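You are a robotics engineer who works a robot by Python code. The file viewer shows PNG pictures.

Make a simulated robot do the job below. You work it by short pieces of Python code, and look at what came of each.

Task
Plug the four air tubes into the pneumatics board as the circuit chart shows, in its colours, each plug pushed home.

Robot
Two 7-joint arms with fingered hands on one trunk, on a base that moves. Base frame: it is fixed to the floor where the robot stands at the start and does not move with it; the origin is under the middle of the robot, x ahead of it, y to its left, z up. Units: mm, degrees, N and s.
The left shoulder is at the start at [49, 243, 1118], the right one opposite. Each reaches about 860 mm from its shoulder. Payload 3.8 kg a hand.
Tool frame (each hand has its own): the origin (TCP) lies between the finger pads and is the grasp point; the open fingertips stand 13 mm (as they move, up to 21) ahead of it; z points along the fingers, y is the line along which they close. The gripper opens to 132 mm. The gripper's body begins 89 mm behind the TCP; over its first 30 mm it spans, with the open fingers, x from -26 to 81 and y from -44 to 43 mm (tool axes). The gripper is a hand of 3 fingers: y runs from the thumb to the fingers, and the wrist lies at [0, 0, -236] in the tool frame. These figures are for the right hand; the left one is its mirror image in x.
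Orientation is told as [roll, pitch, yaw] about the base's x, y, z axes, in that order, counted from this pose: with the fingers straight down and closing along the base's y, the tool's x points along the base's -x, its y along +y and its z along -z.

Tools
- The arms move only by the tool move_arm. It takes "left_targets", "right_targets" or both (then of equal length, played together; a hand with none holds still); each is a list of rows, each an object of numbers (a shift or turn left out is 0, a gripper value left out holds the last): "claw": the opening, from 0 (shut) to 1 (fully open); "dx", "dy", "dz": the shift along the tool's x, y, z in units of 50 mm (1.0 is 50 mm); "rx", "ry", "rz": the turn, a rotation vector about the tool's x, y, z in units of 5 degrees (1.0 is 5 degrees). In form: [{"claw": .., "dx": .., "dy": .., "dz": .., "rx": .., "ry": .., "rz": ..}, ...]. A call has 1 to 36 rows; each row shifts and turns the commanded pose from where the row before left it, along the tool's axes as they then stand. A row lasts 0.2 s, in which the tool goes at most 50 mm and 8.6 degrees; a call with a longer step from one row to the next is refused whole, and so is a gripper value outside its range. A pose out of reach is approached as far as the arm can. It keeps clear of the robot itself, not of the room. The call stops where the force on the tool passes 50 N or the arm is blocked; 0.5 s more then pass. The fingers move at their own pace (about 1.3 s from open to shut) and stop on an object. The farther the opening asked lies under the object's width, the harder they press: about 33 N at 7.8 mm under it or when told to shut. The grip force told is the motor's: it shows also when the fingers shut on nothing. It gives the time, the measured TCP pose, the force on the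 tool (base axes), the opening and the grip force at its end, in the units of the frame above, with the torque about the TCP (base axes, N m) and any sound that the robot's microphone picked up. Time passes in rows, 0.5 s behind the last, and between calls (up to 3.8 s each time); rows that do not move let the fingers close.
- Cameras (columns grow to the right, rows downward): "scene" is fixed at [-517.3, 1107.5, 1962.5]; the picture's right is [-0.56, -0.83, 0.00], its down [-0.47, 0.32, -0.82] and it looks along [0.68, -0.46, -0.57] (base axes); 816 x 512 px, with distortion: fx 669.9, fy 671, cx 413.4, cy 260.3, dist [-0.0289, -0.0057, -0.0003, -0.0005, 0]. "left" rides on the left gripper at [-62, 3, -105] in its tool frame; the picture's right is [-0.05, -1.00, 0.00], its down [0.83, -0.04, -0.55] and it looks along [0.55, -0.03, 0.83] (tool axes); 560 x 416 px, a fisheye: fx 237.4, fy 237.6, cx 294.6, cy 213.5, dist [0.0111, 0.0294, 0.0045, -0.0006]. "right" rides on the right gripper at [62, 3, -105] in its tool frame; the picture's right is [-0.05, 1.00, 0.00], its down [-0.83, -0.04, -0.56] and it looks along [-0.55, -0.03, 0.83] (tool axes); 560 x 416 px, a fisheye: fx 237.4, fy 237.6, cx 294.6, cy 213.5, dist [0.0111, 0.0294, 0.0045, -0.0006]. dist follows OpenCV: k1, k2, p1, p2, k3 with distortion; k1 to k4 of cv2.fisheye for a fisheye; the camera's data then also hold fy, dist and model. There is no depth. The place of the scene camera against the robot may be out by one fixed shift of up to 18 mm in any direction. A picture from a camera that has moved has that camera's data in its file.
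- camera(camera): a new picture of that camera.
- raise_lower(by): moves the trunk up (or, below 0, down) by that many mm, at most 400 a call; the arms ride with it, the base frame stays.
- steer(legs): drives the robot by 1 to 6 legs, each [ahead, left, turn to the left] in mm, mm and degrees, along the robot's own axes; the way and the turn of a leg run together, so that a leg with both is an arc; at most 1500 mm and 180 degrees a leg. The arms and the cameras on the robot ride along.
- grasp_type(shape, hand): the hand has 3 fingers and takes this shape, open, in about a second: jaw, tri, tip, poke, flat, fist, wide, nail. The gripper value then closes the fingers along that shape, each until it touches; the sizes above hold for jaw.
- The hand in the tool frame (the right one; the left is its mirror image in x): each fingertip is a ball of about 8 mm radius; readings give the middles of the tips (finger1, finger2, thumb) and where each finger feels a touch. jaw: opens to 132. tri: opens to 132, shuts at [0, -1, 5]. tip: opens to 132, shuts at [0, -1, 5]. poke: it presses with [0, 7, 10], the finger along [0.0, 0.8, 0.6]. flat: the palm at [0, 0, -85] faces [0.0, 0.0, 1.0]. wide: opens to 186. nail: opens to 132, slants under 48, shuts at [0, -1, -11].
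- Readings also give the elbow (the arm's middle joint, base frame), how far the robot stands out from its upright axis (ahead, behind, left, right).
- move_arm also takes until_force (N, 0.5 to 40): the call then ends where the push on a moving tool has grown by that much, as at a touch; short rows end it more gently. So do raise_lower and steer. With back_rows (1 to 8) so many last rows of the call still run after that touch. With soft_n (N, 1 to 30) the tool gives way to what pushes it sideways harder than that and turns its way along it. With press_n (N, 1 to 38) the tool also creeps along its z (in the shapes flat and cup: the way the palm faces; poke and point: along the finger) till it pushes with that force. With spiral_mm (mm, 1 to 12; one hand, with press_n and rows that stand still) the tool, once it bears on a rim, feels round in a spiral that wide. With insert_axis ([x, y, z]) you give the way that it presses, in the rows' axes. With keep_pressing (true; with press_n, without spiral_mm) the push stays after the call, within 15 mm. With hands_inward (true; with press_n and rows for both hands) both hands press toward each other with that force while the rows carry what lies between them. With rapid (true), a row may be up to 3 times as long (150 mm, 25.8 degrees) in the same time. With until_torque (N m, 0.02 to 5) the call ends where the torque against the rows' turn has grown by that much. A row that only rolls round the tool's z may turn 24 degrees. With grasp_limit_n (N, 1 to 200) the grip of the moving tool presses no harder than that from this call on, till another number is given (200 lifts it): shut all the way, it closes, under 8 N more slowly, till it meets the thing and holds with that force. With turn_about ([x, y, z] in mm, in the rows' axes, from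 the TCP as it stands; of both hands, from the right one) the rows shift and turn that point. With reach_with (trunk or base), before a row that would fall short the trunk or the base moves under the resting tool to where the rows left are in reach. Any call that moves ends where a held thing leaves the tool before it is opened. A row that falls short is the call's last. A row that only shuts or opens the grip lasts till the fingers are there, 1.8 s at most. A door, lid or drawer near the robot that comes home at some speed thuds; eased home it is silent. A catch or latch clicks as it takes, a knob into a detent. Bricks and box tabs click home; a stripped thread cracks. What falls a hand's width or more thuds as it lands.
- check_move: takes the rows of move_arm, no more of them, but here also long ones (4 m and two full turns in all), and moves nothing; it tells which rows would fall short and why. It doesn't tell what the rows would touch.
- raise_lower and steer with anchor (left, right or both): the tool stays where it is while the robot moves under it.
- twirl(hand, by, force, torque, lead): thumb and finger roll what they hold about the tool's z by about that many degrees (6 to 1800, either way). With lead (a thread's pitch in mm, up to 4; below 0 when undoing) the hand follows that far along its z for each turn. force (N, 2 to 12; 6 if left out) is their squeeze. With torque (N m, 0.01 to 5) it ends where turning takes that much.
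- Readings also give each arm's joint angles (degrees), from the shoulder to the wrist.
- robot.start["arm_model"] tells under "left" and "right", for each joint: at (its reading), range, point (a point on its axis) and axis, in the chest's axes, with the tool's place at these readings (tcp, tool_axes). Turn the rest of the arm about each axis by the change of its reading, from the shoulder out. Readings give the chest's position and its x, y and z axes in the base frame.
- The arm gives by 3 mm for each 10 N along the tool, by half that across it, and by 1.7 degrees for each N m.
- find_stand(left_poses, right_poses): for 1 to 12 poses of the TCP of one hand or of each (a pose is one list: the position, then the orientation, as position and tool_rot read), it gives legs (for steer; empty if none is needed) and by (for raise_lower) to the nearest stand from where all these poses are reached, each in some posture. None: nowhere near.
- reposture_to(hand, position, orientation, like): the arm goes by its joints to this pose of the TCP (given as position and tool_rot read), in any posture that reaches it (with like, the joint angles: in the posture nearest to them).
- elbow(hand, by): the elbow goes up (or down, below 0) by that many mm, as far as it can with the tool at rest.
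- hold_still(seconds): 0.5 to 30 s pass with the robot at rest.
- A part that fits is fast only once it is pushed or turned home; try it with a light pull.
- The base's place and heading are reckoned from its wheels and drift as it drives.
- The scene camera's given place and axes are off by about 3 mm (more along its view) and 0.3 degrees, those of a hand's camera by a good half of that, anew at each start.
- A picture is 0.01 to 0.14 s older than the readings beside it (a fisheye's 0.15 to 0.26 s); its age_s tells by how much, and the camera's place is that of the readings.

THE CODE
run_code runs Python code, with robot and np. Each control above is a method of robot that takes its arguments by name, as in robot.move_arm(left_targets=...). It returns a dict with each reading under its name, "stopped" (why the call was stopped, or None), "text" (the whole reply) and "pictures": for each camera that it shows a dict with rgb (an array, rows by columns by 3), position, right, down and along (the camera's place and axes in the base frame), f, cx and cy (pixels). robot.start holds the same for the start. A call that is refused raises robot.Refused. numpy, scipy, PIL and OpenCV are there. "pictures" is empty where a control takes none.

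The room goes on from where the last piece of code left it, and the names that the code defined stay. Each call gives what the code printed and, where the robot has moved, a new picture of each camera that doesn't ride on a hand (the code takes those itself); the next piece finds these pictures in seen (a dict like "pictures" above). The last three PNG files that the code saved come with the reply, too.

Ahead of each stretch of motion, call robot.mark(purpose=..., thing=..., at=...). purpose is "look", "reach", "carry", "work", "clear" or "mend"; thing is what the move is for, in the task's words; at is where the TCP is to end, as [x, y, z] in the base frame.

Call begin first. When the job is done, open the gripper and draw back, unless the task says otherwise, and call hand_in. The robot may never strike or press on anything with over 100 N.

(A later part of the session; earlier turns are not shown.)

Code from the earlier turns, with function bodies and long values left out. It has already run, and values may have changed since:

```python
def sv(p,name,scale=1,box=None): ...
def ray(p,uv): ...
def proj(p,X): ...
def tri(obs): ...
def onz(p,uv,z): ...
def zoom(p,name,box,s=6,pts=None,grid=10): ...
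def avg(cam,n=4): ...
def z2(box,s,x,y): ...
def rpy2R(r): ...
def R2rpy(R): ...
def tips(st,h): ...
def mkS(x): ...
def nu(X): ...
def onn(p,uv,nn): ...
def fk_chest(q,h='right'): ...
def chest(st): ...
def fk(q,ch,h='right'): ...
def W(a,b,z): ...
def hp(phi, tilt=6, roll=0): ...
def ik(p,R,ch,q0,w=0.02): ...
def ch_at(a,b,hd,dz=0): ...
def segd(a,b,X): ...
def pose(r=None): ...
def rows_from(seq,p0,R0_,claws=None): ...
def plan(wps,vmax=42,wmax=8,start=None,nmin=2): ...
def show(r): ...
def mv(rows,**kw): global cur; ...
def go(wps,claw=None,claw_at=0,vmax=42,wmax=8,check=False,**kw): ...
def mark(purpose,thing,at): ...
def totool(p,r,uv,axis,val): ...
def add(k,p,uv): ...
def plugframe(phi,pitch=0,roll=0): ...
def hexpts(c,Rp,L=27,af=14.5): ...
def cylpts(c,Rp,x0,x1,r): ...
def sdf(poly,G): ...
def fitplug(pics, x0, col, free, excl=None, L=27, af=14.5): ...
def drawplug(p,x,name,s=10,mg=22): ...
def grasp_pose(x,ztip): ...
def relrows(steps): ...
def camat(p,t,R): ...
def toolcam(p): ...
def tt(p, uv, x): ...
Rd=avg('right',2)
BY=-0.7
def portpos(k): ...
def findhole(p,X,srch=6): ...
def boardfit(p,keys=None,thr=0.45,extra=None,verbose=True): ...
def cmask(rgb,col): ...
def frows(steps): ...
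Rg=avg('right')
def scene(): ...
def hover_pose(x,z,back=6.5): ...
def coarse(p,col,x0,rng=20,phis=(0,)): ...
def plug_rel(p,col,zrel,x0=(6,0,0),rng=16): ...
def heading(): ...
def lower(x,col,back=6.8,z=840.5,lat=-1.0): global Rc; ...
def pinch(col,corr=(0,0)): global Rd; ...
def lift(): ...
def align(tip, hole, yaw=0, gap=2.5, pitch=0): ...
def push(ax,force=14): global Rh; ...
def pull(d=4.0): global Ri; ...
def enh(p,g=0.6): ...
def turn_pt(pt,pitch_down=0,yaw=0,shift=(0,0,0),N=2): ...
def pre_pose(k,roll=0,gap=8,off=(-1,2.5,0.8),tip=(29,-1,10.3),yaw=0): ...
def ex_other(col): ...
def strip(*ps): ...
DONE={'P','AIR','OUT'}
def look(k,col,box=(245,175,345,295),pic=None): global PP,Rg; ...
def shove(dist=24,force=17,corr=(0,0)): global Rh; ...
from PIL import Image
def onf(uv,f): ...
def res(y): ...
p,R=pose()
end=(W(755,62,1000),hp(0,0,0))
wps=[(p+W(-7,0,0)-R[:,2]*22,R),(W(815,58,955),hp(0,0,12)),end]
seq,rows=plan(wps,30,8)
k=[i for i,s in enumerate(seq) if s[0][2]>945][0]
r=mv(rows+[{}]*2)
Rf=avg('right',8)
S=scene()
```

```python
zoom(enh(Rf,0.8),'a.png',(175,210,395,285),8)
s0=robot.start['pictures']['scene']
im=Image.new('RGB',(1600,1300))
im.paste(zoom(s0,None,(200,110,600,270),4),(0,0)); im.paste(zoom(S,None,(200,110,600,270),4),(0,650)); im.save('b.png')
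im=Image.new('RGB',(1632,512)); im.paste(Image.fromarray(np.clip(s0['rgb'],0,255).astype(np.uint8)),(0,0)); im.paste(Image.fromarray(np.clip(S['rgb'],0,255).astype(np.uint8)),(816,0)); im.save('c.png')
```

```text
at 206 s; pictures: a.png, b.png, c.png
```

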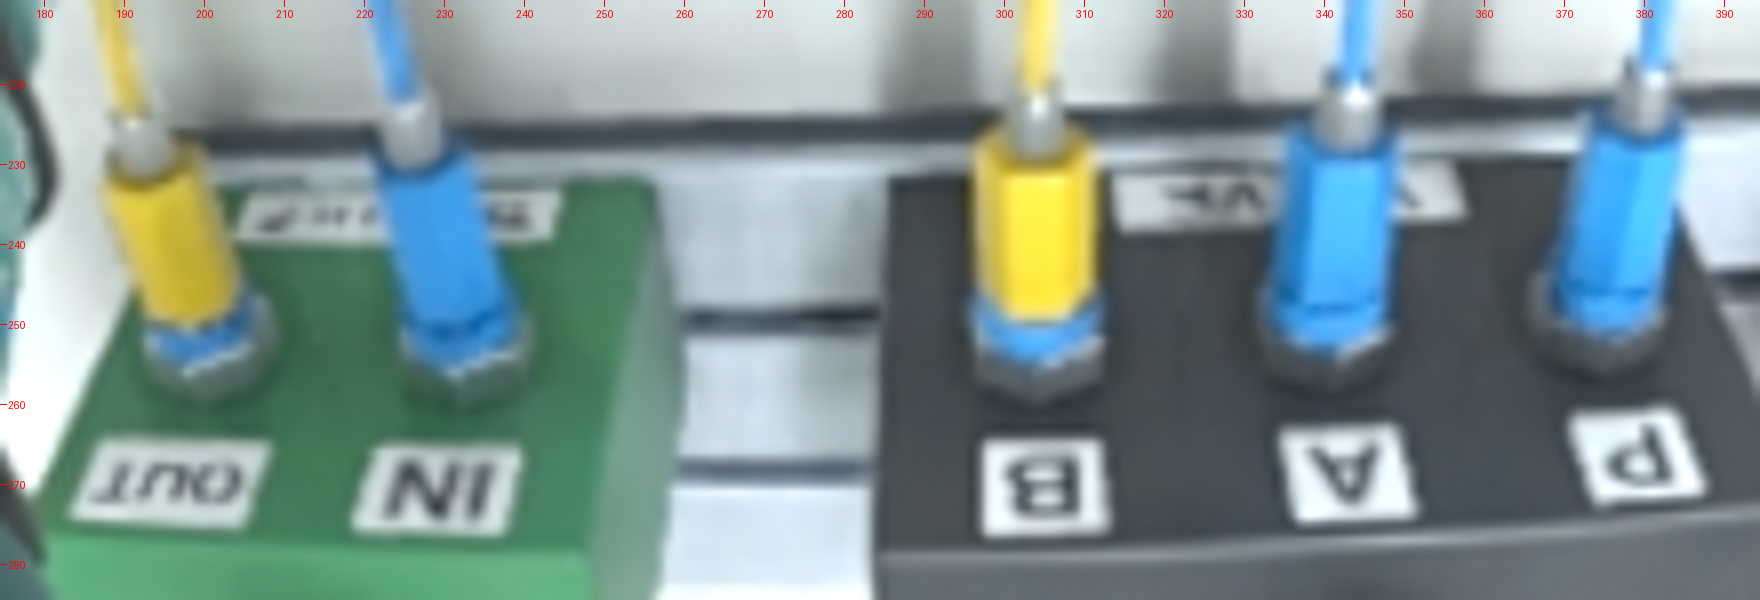

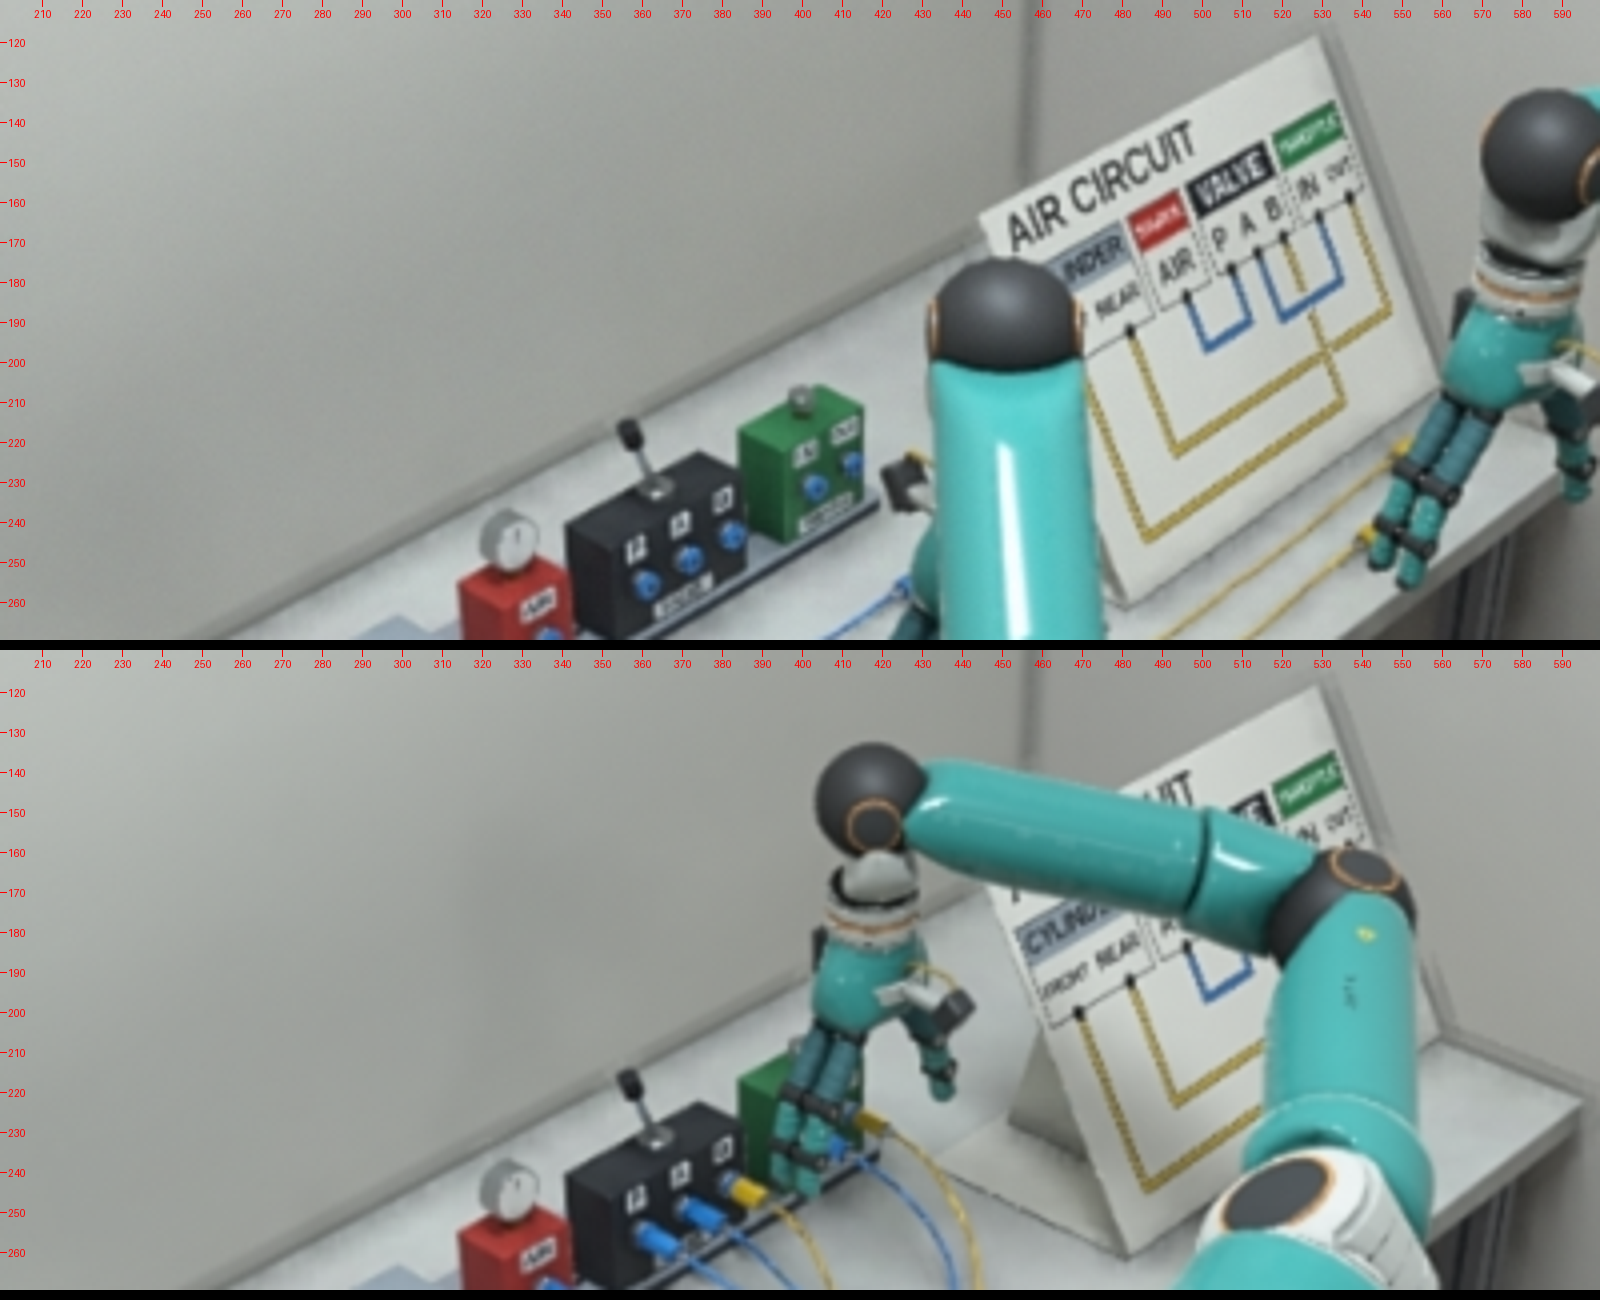

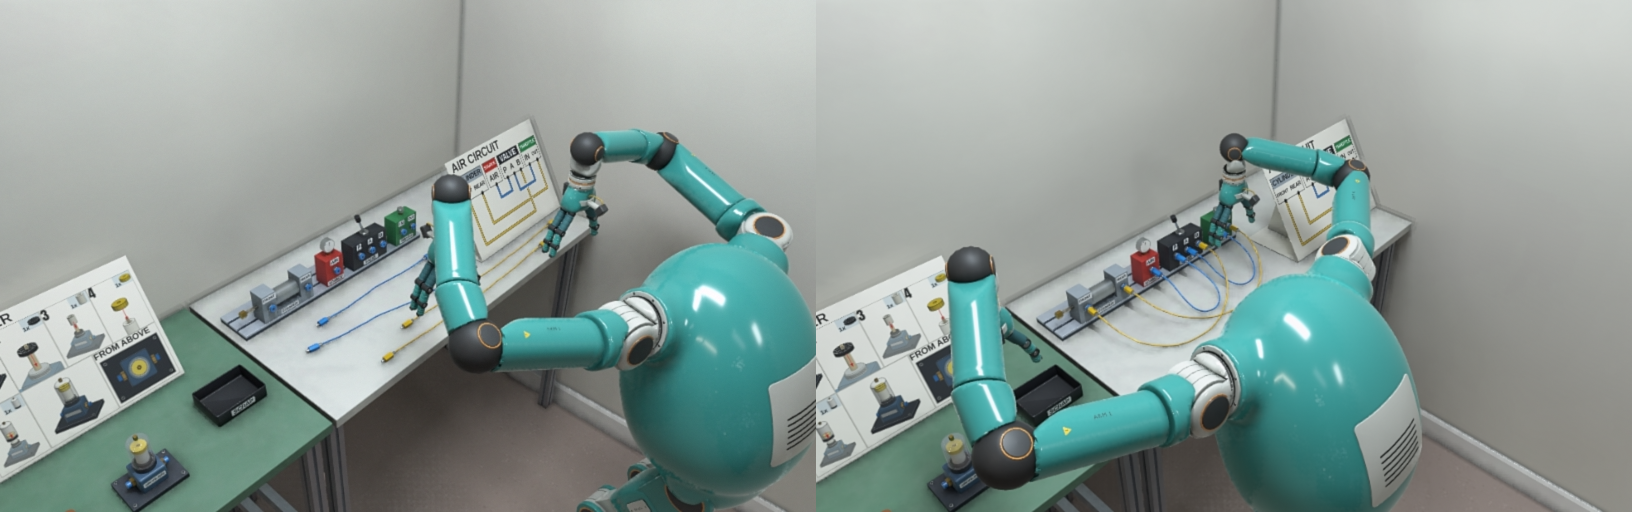

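Request:
hand_in()

```text
Handed in.
```

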